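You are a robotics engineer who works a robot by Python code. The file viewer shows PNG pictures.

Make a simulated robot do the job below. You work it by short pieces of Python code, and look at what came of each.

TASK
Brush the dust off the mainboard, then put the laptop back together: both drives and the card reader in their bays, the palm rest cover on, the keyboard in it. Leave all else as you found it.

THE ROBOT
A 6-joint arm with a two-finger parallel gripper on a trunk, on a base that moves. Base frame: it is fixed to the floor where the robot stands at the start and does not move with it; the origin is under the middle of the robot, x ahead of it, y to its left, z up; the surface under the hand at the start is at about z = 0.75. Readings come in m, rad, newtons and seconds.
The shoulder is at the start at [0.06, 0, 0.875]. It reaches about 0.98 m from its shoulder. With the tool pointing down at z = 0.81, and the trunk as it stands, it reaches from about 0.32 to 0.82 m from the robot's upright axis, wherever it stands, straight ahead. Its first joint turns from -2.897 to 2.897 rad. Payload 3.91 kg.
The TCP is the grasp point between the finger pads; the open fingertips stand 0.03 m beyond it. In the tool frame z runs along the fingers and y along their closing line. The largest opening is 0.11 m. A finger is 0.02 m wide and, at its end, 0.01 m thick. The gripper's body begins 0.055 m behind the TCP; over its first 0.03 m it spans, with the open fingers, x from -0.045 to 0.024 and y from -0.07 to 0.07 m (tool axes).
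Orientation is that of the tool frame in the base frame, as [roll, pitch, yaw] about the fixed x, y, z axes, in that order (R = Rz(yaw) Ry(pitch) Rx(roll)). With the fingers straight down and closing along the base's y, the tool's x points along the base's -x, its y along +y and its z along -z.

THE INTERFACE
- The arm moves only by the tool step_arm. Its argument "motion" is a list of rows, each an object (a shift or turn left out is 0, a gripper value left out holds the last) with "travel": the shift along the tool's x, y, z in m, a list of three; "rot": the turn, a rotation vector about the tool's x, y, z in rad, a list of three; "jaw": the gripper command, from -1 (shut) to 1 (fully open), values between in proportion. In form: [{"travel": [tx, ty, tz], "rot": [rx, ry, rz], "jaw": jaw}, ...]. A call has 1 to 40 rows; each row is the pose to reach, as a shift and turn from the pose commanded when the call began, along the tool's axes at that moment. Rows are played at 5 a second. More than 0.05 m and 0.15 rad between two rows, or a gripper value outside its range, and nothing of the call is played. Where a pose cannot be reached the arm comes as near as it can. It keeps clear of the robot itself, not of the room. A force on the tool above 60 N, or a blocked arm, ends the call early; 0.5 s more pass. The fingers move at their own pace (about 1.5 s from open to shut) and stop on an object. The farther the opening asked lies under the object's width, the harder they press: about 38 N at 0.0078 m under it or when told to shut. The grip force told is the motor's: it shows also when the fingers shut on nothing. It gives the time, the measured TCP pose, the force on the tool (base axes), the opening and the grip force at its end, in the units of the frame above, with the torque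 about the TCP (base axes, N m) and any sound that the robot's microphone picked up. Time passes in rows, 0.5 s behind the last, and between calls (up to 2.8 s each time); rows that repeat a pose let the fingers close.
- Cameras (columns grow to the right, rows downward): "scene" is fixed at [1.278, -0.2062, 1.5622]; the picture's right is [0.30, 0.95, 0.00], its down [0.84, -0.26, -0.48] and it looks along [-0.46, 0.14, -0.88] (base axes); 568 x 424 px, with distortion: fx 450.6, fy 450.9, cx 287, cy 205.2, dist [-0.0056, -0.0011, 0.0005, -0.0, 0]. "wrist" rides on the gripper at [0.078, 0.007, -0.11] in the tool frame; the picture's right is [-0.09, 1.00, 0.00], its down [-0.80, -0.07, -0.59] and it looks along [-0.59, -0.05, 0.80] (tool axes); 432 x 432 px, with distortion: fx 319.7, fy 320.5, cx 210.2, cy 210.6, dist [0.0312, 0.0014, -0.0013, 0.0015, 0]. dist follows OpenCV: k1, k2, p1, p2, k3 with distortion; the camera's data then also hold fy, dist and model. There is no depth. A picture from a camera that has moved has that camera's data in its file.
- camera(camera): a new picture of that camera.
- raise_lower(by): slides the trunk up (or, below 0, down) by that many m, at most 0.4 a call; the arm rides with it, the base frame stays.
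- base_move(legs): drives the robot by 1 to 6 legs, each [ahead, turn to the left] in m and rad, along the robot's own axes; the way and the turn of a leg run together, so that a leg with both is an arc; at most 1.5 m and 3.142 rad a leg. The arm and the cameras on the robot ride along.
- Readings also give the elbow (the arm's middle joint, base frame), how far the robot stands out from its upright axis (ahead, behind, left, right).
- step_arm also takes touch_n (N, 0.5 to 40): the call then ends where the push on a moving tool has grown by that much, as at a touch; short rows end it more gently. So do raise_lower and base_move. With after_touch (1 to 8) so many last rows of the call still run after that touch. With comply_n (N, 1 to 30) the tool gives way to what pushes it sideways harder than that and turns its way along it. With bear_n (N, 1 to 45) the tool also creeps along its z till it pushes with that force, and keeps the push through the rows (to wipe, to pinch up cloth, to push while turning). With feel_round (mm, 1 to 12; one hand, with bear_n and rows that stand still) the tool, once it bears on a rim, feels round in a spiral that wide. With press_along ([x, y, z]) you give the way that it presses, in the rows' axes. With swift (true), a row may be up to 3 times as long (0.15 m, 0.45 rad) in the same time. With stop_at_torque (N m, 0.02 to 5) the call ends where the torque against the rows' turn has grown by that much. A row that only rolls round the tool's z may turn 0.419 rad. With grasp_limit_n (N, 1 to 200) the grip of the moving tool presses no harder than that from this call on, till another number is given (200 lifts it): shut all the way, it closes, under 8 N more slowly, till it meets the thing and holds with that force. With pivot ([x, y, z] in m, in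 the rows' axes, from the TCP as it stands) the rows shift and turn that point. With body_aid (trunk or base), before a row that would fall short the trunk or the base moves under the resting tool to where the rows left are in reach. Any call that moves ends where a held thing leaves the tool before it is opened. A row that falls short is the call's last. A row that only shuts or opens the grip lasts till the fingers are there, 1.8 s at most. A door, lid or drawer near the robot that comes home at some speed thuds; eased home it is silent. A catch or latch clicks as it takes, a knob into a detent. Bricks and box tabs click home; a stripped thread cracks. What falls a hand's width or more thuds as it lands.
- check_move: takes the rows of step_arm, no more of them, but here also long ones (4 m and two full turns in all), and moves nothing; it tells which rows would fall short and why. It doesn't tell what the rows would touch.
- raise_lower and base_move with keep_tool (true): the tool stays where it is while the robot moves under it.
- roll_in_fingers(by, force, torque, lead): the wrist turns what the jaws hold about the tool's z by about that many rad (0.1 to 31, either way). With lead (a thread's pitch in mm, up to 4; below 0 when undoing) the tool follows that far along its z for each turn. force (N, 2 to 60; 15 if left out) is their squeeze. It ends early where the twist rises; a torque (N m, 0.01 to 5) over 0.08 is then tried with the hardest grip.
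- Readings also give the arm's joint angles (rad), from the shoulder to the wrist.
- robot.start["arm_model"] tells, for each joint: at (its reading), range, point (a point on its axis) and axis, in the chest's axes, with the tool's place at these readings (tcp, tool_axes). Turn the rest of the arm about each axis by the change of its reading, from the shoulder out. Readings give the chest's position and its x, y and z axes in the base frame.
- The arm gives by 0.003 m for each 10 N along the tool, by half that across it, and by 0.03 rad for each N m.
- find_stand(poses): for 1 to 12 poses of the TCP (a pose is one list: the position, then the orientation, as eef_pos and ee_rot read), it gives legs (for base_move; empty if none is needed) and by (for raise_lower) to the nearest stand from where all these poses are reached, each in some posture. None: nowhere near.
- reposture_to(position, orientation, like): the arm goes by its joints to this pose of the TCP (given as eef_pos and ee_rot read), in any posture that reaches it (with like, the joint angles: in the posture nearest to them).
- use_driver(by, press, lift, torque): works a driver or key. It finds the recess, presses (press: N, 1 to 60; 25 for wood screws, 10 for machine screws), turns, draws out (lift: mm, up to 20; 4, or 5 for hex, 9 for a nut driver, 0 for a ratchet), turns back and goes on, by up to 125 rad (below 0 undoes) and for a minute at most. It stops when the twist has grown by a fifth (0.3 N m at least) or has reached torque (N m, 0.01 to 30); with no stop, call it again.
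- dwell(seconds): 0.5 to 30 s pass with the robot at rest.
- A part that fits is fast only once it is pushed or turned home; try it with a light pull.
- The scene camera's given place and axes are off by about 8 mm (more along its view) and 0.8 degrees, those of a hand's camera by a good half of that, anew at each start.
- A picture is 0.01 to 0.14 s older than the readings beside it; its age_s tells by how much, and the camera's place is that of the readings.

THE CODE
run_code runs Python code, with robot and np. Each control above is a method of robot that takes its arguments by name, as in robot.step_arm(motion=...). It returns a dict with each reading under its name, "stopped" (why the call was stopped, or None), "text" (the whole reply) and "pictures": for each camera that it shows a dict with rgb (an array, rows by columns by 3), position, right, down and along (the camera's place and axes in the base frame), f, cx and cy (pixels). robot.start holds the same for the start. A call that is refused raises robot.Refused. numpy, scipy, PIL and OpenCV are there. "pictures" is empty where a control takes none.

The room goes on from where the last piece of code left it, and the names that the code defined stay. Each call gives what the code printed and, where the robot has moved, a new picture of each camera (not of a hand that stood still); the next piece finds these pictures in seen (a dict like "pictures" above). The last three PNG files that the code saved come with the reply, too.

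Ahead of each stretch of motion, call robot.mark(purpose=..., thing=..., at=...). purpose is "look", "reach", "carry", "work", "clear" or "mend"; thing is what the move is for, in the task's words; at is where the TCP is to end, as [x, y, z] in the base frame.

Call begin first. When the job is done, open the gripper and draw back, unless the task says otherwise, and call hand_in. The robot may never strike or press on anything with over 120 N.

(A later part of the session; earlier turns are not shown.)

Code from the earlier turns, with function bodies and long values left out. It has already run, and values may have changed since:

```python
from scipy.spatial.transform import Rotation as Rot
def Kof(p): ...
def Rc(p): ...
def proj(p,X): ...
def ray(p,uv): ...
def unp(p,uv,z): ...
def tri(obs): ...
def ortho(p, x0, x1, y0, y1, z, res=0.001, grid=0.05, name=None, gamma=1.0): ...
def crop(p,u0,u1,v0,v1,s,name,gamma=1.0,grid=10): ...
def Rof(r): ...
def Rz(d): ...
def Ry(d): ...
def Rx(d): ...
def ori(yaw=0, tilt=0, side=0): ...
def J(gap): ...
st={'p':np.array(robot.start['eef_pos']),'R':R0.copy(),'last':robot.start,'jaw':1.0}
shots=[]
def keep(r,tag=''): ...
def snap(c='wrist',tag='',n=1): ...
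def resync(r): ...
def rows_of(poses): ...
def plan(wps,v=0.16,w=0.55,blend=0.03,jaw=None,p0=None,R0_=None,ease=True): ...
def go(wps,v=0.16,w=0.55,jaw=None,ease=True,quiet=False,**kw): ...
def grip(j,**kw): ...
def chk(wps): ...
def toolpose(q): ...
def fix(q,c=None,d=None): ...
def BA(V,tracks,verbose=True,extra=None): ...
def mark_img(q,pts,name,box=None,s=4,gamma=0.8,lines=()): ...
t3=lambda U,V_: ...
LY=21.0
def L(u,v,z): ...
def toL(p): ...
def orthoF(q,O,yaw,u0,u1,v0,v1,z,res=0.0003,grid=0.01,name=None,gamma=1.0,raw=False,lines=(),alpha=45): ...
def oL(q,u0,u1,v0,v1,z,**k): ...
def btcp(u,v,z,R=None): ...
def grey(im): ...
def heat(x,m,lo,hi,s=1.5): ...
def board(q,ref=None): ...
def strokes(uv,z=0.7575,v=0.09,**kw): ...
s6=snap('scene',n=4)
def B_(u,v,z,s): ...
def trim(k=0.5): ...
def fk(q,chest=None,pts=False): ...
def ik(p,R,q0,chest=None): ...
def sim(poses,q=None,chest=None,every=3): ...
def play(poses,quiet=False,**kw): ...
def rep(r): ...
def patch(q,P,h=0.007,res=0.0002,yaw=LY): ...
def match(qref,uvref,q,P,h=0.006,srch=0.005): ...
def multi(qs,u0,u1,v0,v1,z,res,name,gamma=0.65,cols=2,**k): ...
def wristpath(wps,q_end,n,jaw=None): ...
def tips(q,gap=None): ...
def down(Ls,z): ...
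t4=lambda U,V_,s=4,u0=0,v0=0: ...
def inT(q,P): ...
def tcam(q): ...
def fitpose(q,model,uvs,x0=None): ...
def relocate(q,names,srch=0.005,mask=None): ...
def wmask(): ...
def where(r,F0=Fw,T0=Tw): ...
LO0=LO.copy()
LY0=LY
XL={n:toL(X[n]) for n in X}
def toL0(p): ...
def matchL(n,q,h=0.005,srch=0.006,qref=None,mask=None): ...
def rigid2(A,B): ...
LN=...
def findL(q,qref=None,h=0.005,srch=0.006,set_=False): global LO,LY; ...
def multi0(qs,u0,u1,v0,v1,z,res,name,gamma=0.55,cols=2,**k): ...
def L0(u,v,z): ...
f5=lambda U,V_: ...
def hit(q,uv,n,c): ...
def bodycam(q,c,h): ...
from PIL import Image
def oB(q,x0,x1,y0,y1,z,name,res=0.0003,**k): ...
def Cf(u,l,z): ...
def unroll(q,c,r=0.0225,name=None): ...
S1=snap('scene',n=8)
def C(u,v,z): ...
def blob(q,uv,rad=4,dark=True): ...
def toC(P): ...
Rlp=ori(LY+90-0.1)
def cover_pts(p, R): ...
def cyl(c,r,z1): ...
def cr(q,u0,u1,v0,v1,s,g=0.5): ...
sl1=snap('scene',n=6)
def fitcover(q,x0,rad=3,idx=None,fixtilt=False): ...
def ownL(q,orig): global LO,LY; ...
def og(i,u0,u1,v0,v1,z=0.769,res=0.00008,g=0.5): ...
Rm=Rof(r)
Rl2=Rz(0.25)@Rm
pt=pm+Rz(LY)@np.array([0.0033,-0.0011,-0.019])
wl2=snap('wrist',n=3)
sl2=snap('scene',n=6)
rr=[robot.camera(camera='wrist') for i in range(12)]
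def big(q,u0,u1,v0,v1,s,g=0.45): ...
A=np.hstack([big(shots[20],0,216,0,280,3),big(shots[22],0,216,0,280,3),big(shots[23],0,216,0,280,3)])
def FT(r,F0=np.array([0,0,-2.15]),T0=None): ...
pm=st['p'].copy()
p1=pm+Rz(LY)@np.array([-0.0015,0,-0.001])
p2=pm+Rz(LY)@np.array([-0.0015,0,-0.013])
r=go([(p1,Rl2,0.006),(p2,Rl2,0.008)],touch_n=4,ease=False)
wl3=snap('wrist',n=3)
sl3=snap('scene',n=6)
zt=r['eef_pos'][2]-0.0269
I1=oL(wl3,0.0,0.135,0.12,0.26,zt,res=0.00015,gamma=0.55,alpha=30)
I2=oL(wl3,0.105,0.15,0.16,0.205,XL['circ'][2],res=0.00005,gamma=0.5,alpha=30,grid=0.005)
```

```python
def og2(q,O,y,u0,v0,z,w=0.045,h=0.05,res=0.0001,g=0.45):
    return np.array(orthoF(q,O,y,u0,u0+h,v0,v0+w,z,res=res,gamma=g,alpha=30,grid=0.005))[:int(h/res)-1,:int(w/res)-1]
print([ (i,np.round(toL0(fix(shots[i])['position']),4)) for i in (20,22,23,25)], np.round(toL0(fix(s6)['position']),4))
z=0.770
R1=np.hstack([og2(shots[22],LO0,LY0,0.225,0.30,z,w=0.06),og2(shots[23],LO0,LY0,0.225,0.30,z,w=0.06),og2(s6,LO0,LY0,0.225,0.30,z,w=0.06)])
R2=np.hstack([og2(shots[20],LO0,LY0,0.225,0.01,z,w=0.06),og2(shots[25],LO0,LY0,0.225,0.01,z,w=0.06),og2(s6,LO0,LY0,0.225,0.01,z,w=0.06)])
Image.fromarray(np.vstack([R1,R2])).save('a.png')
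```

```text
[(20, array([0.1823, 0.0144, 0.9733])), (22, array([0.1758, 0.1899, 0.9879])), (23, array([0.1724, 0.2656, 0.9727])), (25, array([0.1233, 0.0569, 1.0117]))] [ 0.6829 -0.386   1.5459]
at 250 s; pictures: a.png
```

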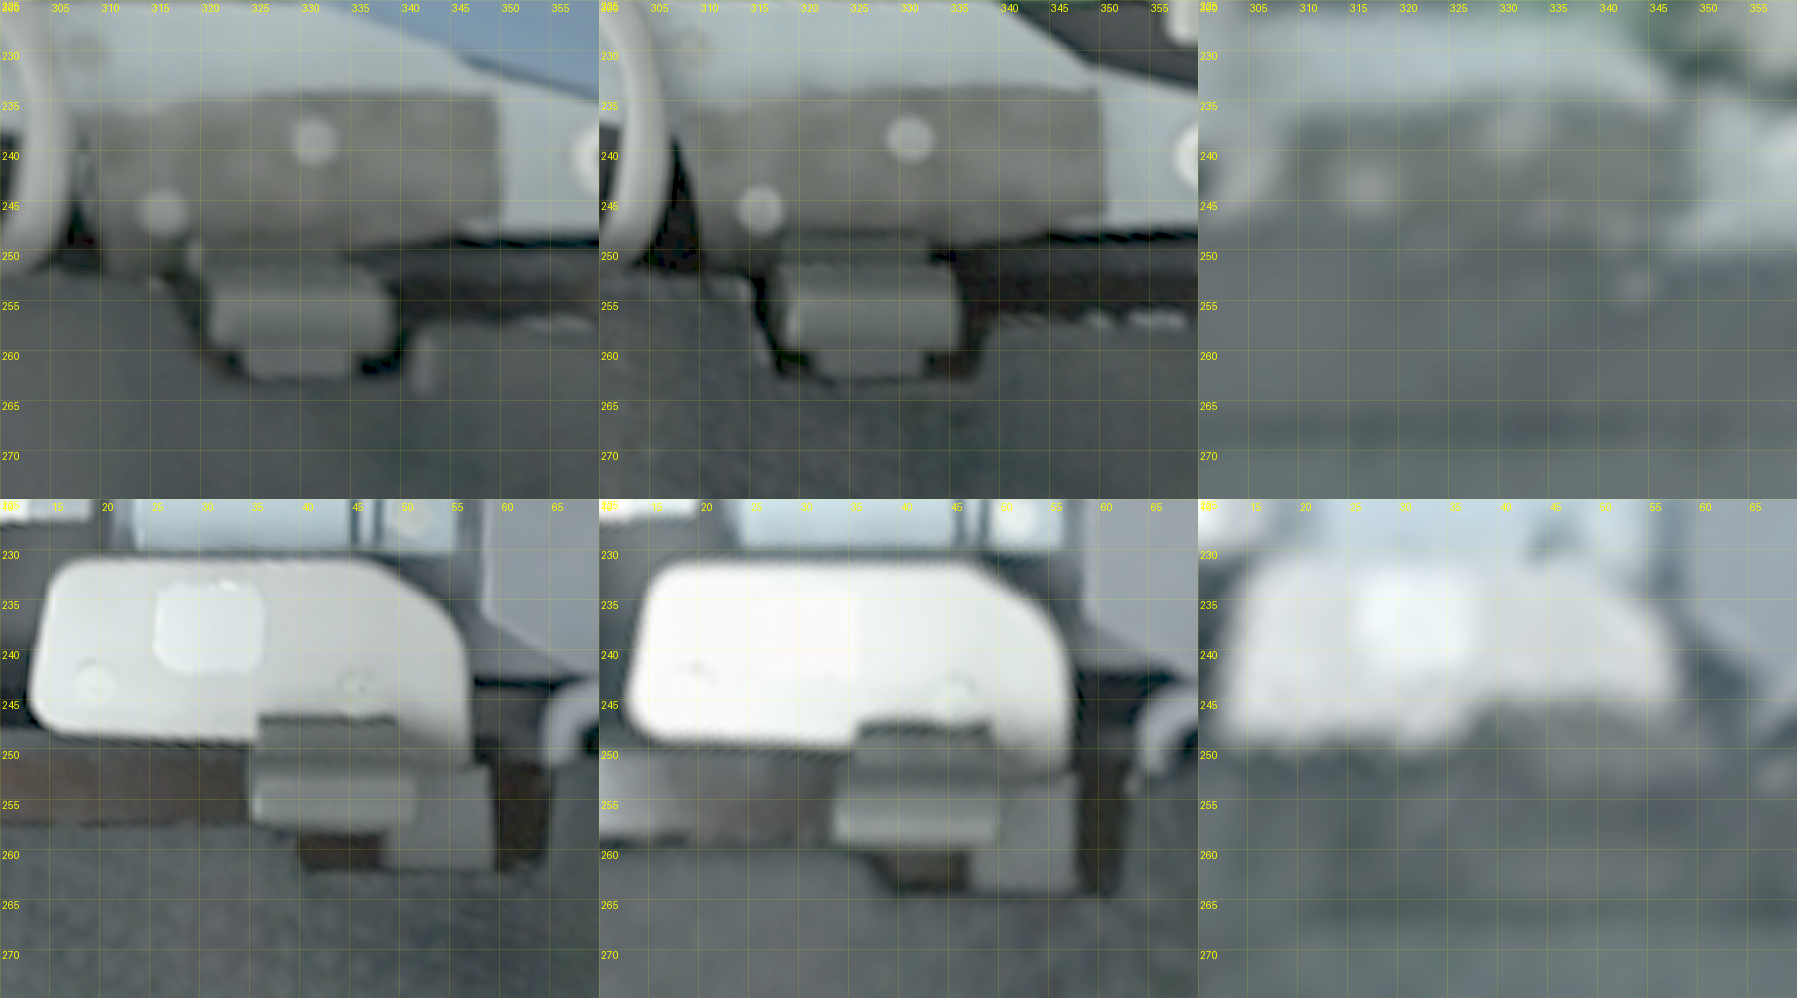

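```python
for n in LN: print(n,np.round(XL[n]*1000,1))
I=[np.array(Image.fromarray((255*(shots[i]['rgb'][:290]/255.)**0.45).astype(np.uint8)).resize((864,580),Image.BICUBIC)) for i in(51,52,90,63)]
Image.fromarray(np.vstack([np.hstack(I[:2]),np.hstack(I[2:])])).save('a.png')
Image.fromarray(np.hstack([big(S1,230,330,55,155,9,0.45),big(sl3,230,330,55,155,9,0.45)])).save('b.png')
```

```text
h1 [ 20.3 131.7 765. ]
h2 [ 64.5 139.4 765. ]
h3 [113.  137.4 765. ]
h4 [140.6 137.7 764.8]
h5 [173.7 136.8 764.7]
h6 [102.5 214.2 764.6]
h7 [ 20.2 267.1 765.2]
h8 [110.9 281.3 764.5]
h9 [110.6 359.5 764.9]
h10 [161.8 358.  765.8]
osq [ 40.5 215.1 764.6]
ch1 [ 35.7 153.  765.4]
ch2 [ 82.1 223.4 765.2]
ch3 [ 88.5 146.7 765.8]
circ [140.7 184.8 764.9]
cpu1 [146.8 215.5 766.6]
cpu2 [190.4 215.1 766.6]
cpu3 [147.4 260.9 766.6]
post1 [ 19.8  13.6 763.6]
post2 [ 19.3 115.5 763.7]
p1 [ 30.9  29.7 763.5]
p2 [ 55.1  29.7 763.6]
blue [143.3 297.7 767.9]
wc [114.1 158.8 765.9]
wc2 [185.  130.2 767.2]
wc3 [153.3 321.9 767. ]
fanw [184.1 356.6 766.7]
at 250 s; pictures: a.png, b.png
```

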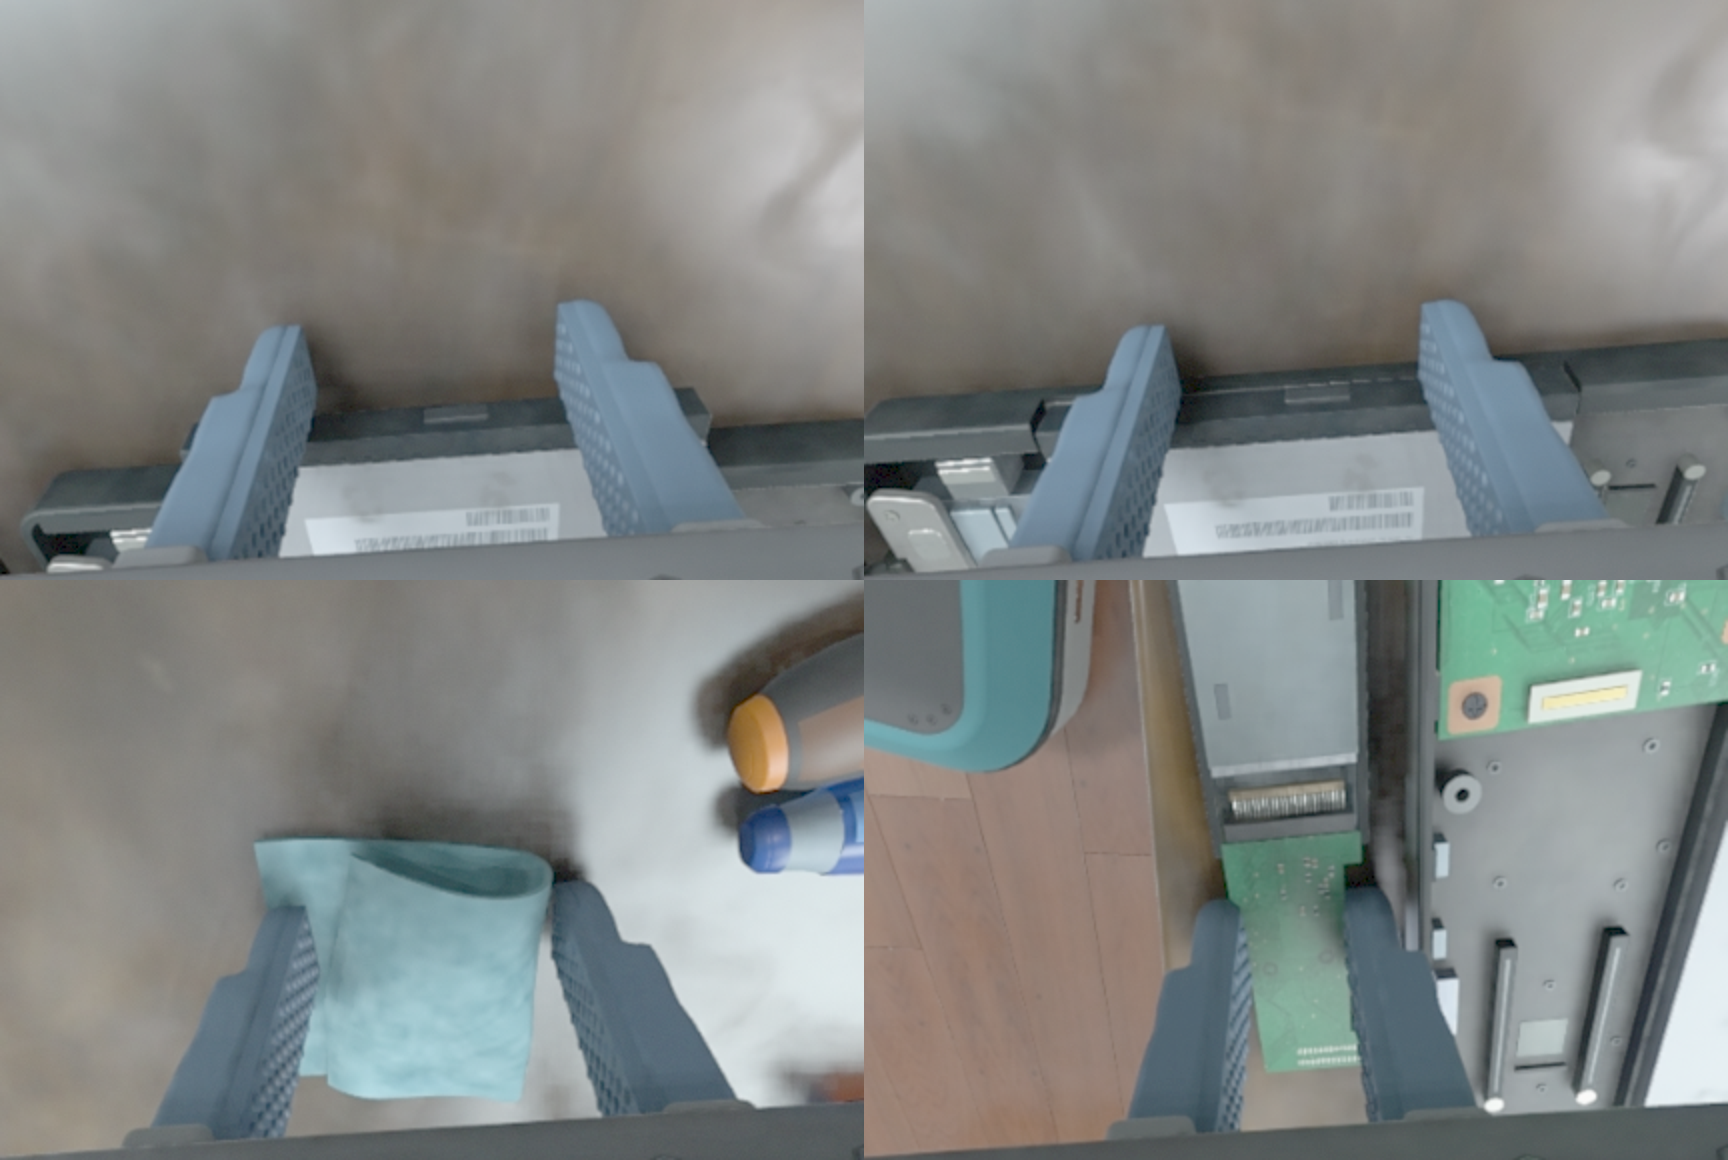

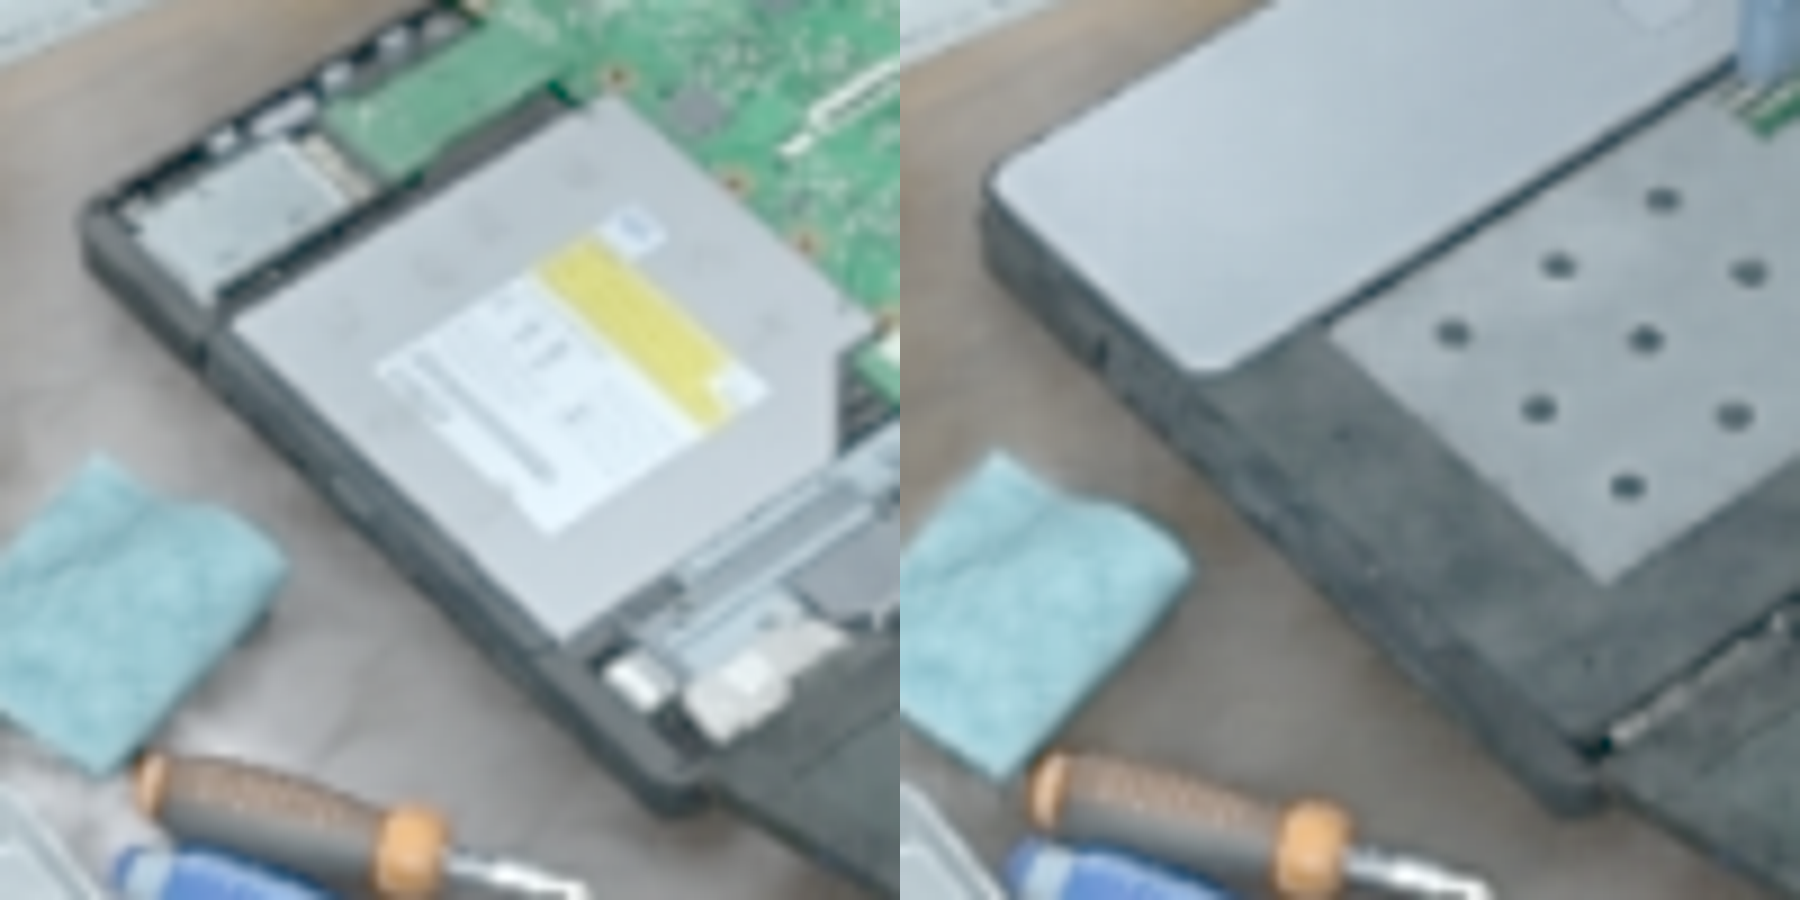

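```python
pm=st['p'].copy()
print(np.round(np.degrees(Rot.from_matrix(Rz(LY).T@st['R']@Rl2.T@Rz(LY)).as_rotvec()),2))
p1=pm+Rz(LY)@np.array([-0.002,0,0.0])
Rl3=Rz(-0.08)@Rl2
P=plan([(p1,Rl3,0.004)],w=0.04,ease=False);P+= [P[-1]]*2
r=play(P);FT(r)
def look(u=0.009,save=True):
    global wl,sl
    r=st['last'];wl=snap('wrist',n=3);sl=snap('scene',n=6)
    zt=r['eef_pos'][2]-0.0269
    x=fitcover(sl,[u,0.189,zt,0,0,-0.3])
    print('tool tilt',np.round(np.degrees(Rot.from_matrix(Rz(LY).T@Rof(r)@Rl2.T@Rz(LY)).as_rotvec()),2))
    if save:
        I1=oL(wl,0.0,0.135,0.12,0.26,zt,res=0.00015,gamma=0.55,alpha=30)
        I2=oL(wl,0.105,0.15,0.16,0.205,XL['circ'][2],res=0.00005,gamma=0.5,alpha=30,grid=0.005)
        Image.fromarray(np.hstack([np.array(I1)[:899],np.array(I2)[:899]])).save('b.png')
    return x
x4=look(0.007)
```

```text
[ 0.17 -1.27  0.04]
resid mm [-1.1 -1.1 -1.6]
t 251.2 pos [0.4884, 0.1128, 0.806] rot [-3.133, -0.003, -1.182] F [0.7, 0.4, 2.8] T [0.3, -0.74, -0.14] gap 0.0961 grip 37.2 stop 
    ['mean force: [0.87, 0.3, 2.17]']
tcp L [ 56.6 188.4 806. ] dF L [ 0.92 -0.06  4.32] dT L [-0.016 -0.923 -0.14 ]
front mid in L (mm) [  7.8 190.4 777.7] rx ry rz [-0.05 -0.26 -0.38] rms px 0.092
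tool tilt [-0.12 -0.64 -0.02]
at 251 s; pictures: scene, wrist, b.png
```

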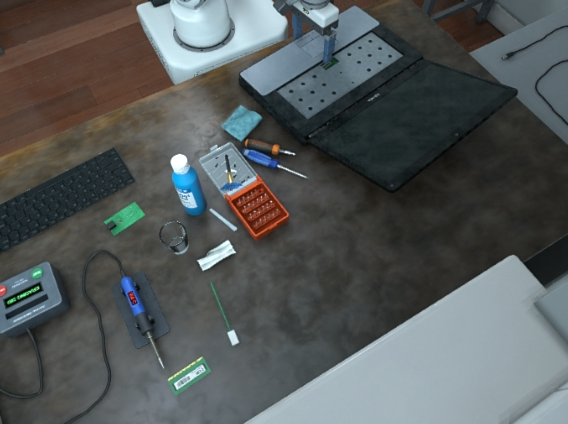

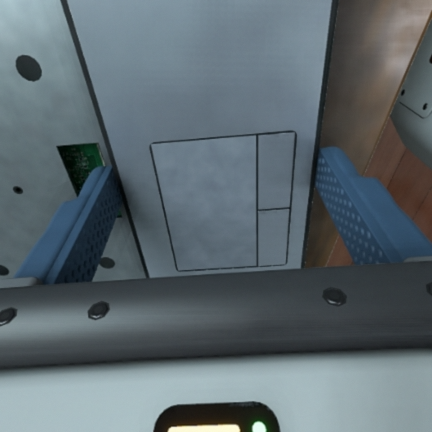

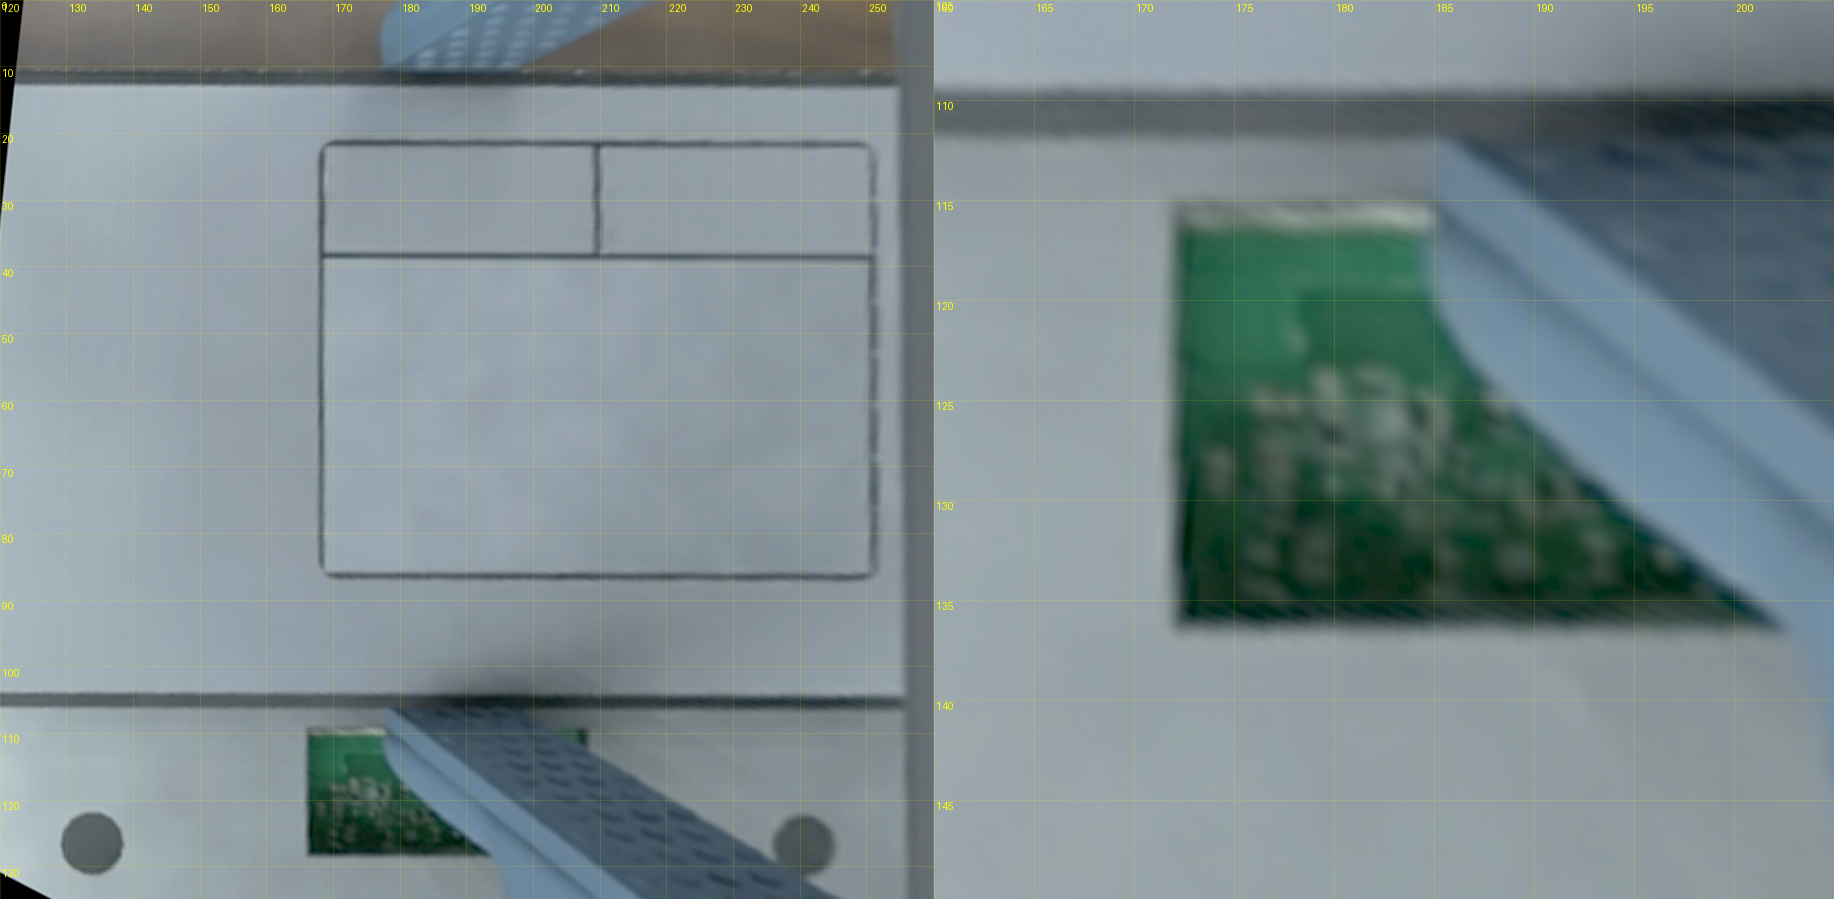

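```python
p1=st['p']+Rz(LY)@np.array([-0.002,-0.0005,0.0003])
P=plan([(p1,Rl3,0.004)],w=0.04,ease=False);P+= [P[-1]]*2
r=play(P);FT(r)
x5=look(0.006)
```

```text
resid mm [-0.4  0.2 -1.8]
t 252.3 pos [0.4865, 0.1107, 0.8071] rot [3.135, 0.004, -1.186] F [-1.1, 0.5, 2.6] T [0.36, -0.51, -0.05] gap 0.096 grip 37.7 stop 
    ['mean force: [-0.4, -0.01, 1.98]']
tcp L [ 54.  187.2 807.1] dF L [-0.37  0.14  4.13] dT L [ 0.127 -0.734 -0.05 ]
front mid in L (mm) [  4.6 188.8 778.8] rx ry rz [ 0.16  0.27 -0.42] rms px 0.068
tool tilt [ 0.29  0.23 -0.25]
at 252 s; pictures: scene, wrist, b.png
```

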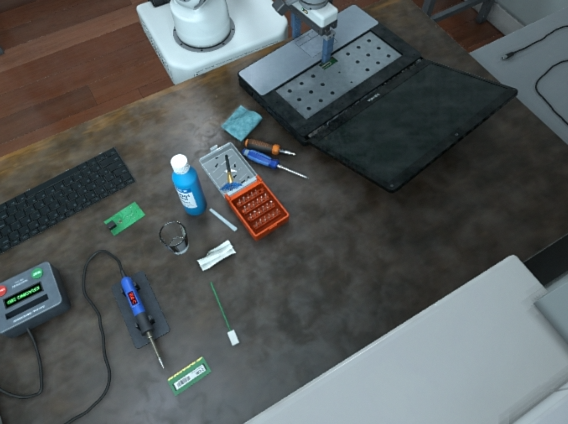

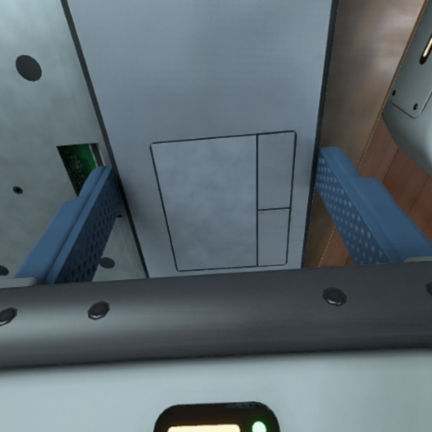

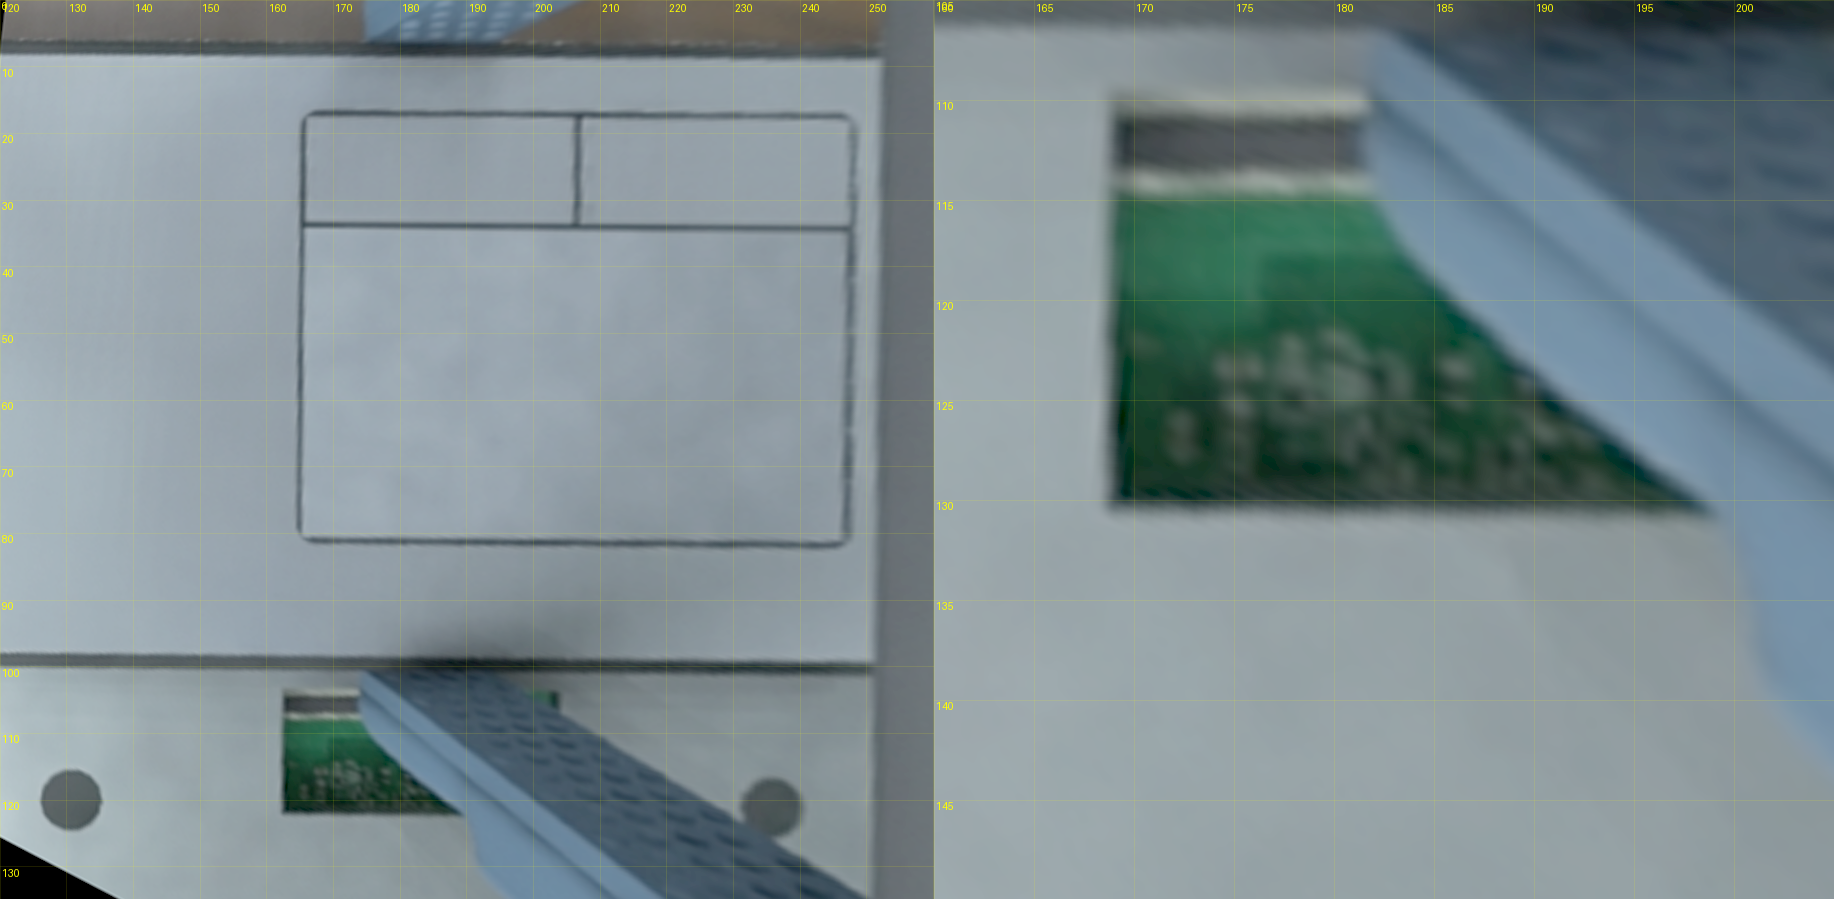

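```python
def strip(q,z,u0=0.228,u1=0.275,g=0.5): return np.array(oL(q,u0,u1,-0.03,0.40,z,res=0.00023,gamma=g,alpha=25))
Image.fromarray(np.vstack([strip(sl1,0.7994),strip(sl2,0.7834),strip(sl3,0.779),strip(sl,0.778),strip(S1,0.778)])).save('a.png')
Image.fromarray(np.hstack([big(sl1,290,360,90,150,12,0.5),big(sl1,370,440,40,100,12,0.5)])).save('b.png')
```

```text
at 252 s; pictures: a.png, b.png
```

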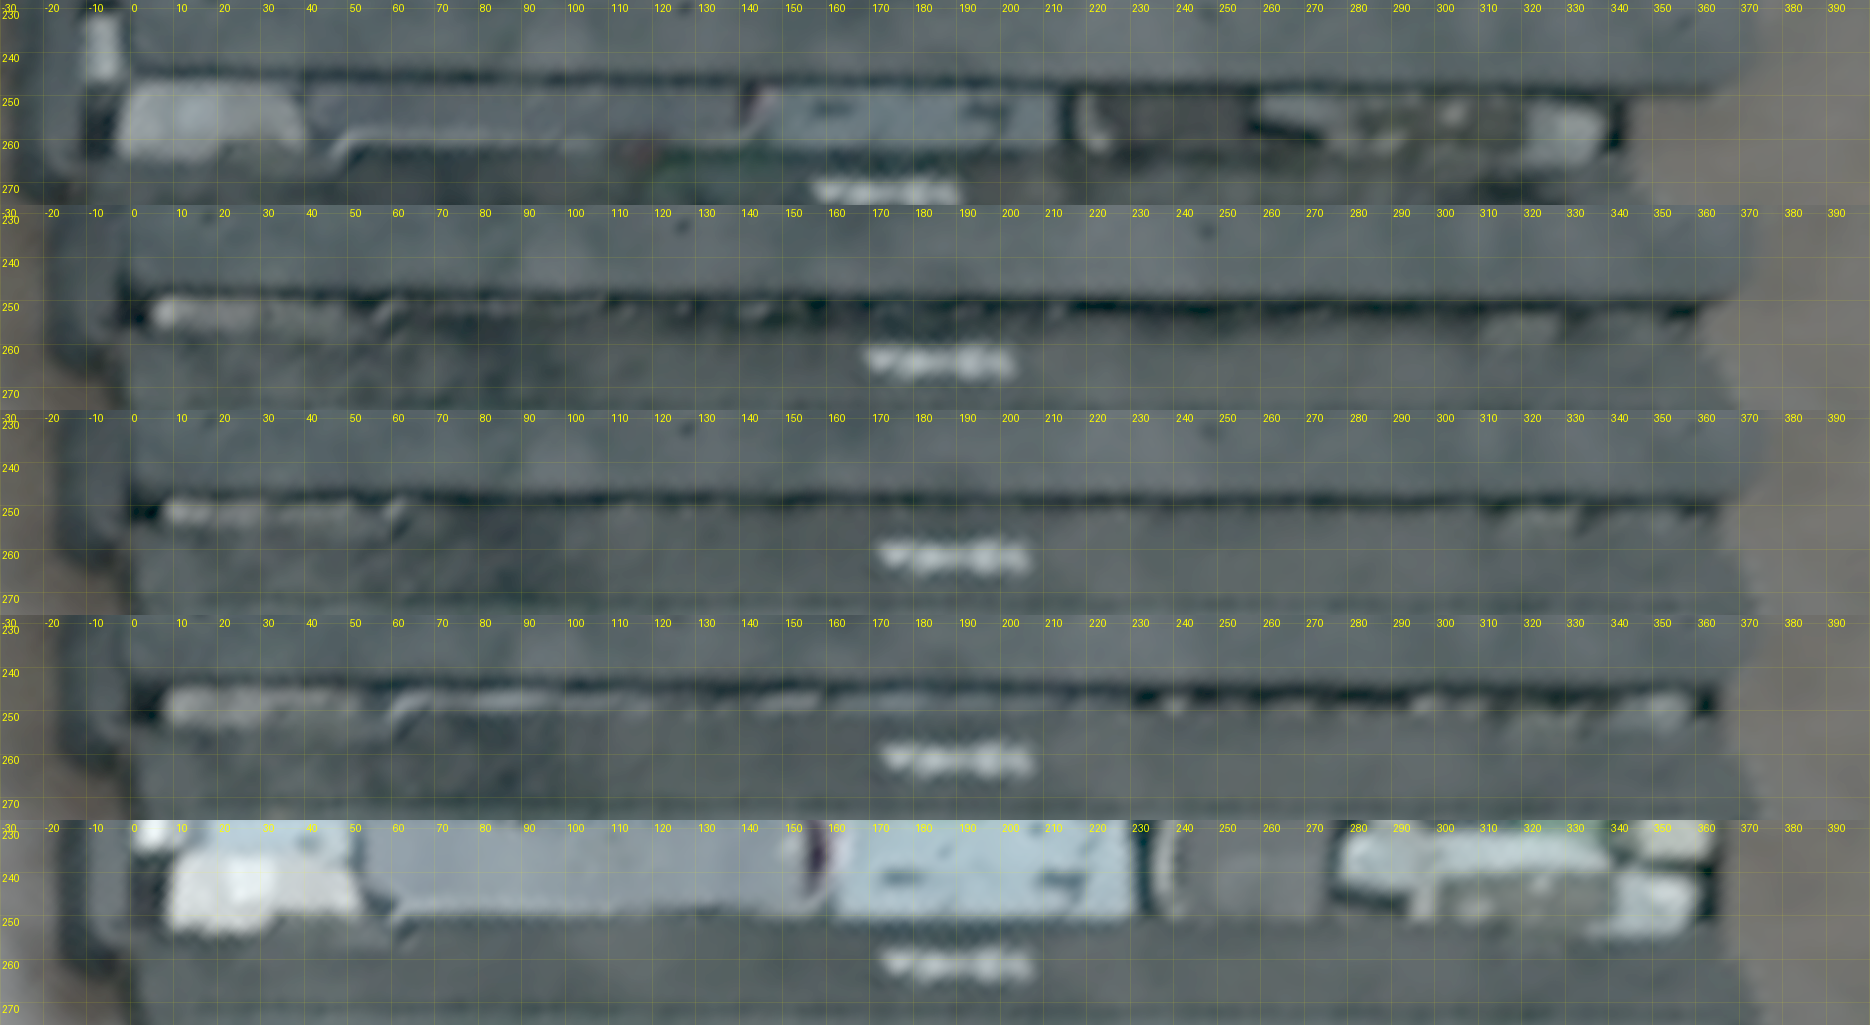

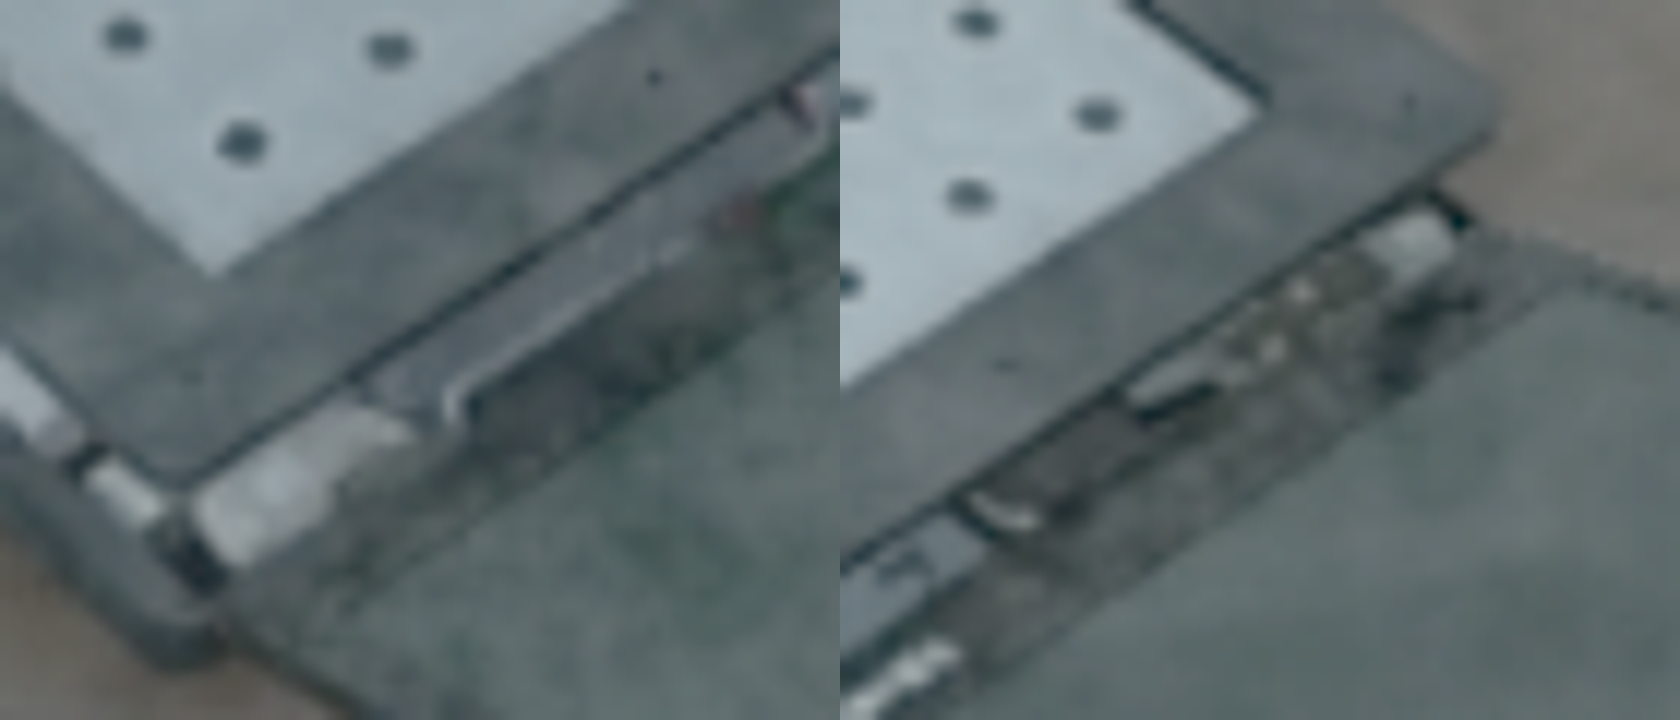

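```python
def rel(du=0,dv=0,dz=0,rx=0,ry=0,rz=0,T=1.0,hold=2,**kw):
    p0,R0_=st['p'].copy(),st['R'].copy();n=max(1,int(round(T/0.2)))
    d=Rz(LY)@np.array([du,dv,dz]);w_=Rz(LY)@np.radians([rx,ry,rz])
    P=[(p0+d*k/n,Rot.from_rotvec(w_*k/n).as_matrix()@R0_,None) for k in range(1,n+1)]
    if 'touch_n' not in kw: P+=[P[-1]]*hold
    r=play(P,quiet=True,**kw);rep(r);FT(r);return r
r=rel(dz=-0.005,ry=-1.0,T=1.2)
x6=look(0.006)
```

```text
t 254.0 pos [0.4858, 0.1096, 0.8034] rot [-3.131, -0.003, -1.183] F [-1.1, 0.1, 8.0] T [0.33, -0.54, -0.02] gap 0.096 grip 37.9 stop 
    ['mean force: [-2.02, -0.4, 8.32]']
tcp L [ 53.  186.4 803.4] dF L [-2.02  0.4  10.47] dT L [ 0.088 -0.75  -0.02 ]
front mid in L (mm) [  4.1 188.9 775.7] rx ry rz [-0.16 -0.43 -0.38] rms px 0.069
tool tilt [-0.12 -0.75 -0.08]
at 254 s; pictures: scene, wrist, b.png
```

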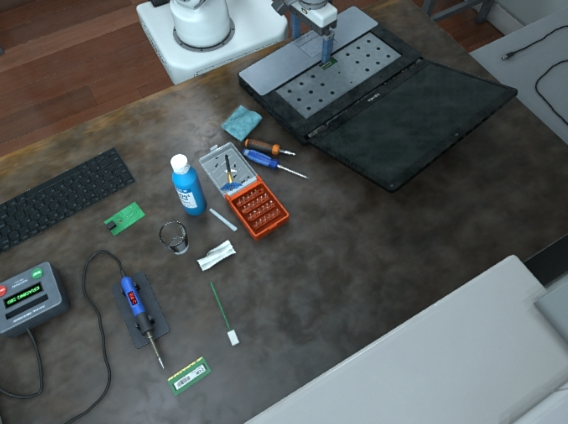

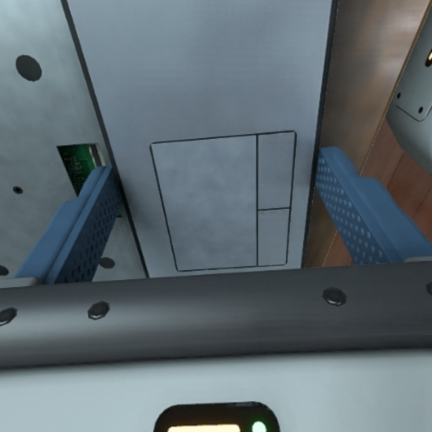

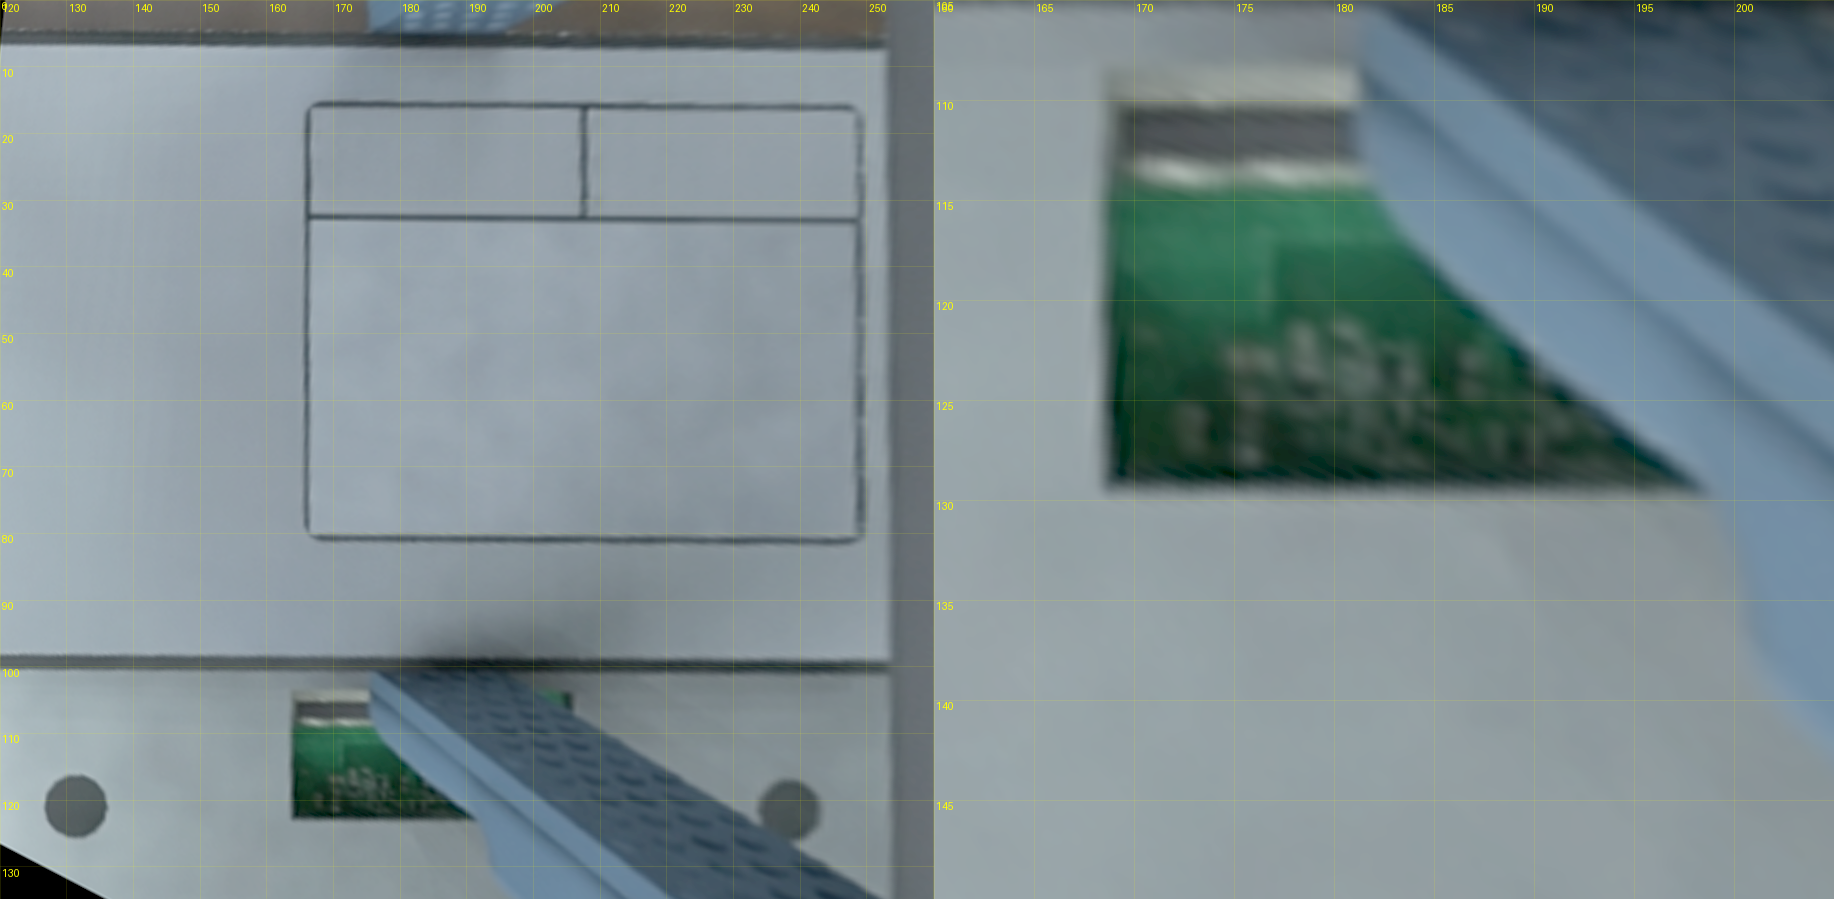

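```python
r=rel(dz=0.0012,ry=-0.4,T=0.4,hold=0)
r=rel(du=0.006,T=1.6,touch_n=4.5)
x7=look(0.009)
```

```text
t 254.6 pos [0.4858, 0.1096, 0.8034] rot [-3.133, -0.003, -1.183] F [-1.5, -0.2, 5.1] T [0.22, -0.35, -0.01] gap 0.0961 grip 37.5 stop 
tcp L [ 53.  186.4 803.4] dF L [-1.46  0.39  7.25] dT L [ 0.059 -0.533 -0.01 ]
t 256.2 pos [0.4858, 0.11, 0.8045] rot [-3.132, -0.004, -1.178] F [-1.4, -1.1, 4.3] T [0.05, -0.13, 0.1] gap 0.096 grip 37.8 stop stopped in row 5: the force on the tool changed by as much a
tcp L [ 53.1 186.8 804.5] dF L [-1.71 -0.48  6.45] dT L [-0.014 -0.264  0.1  ]
front mid in L (mm) [  4.4 187.5 776.1] rx ry rz [-0.18 -0.36 -0.14] rms px 0.073
tool tilt [-0.17 -0.7   0.21]
at 256 s; pictures: scene, wrist, b.png
```

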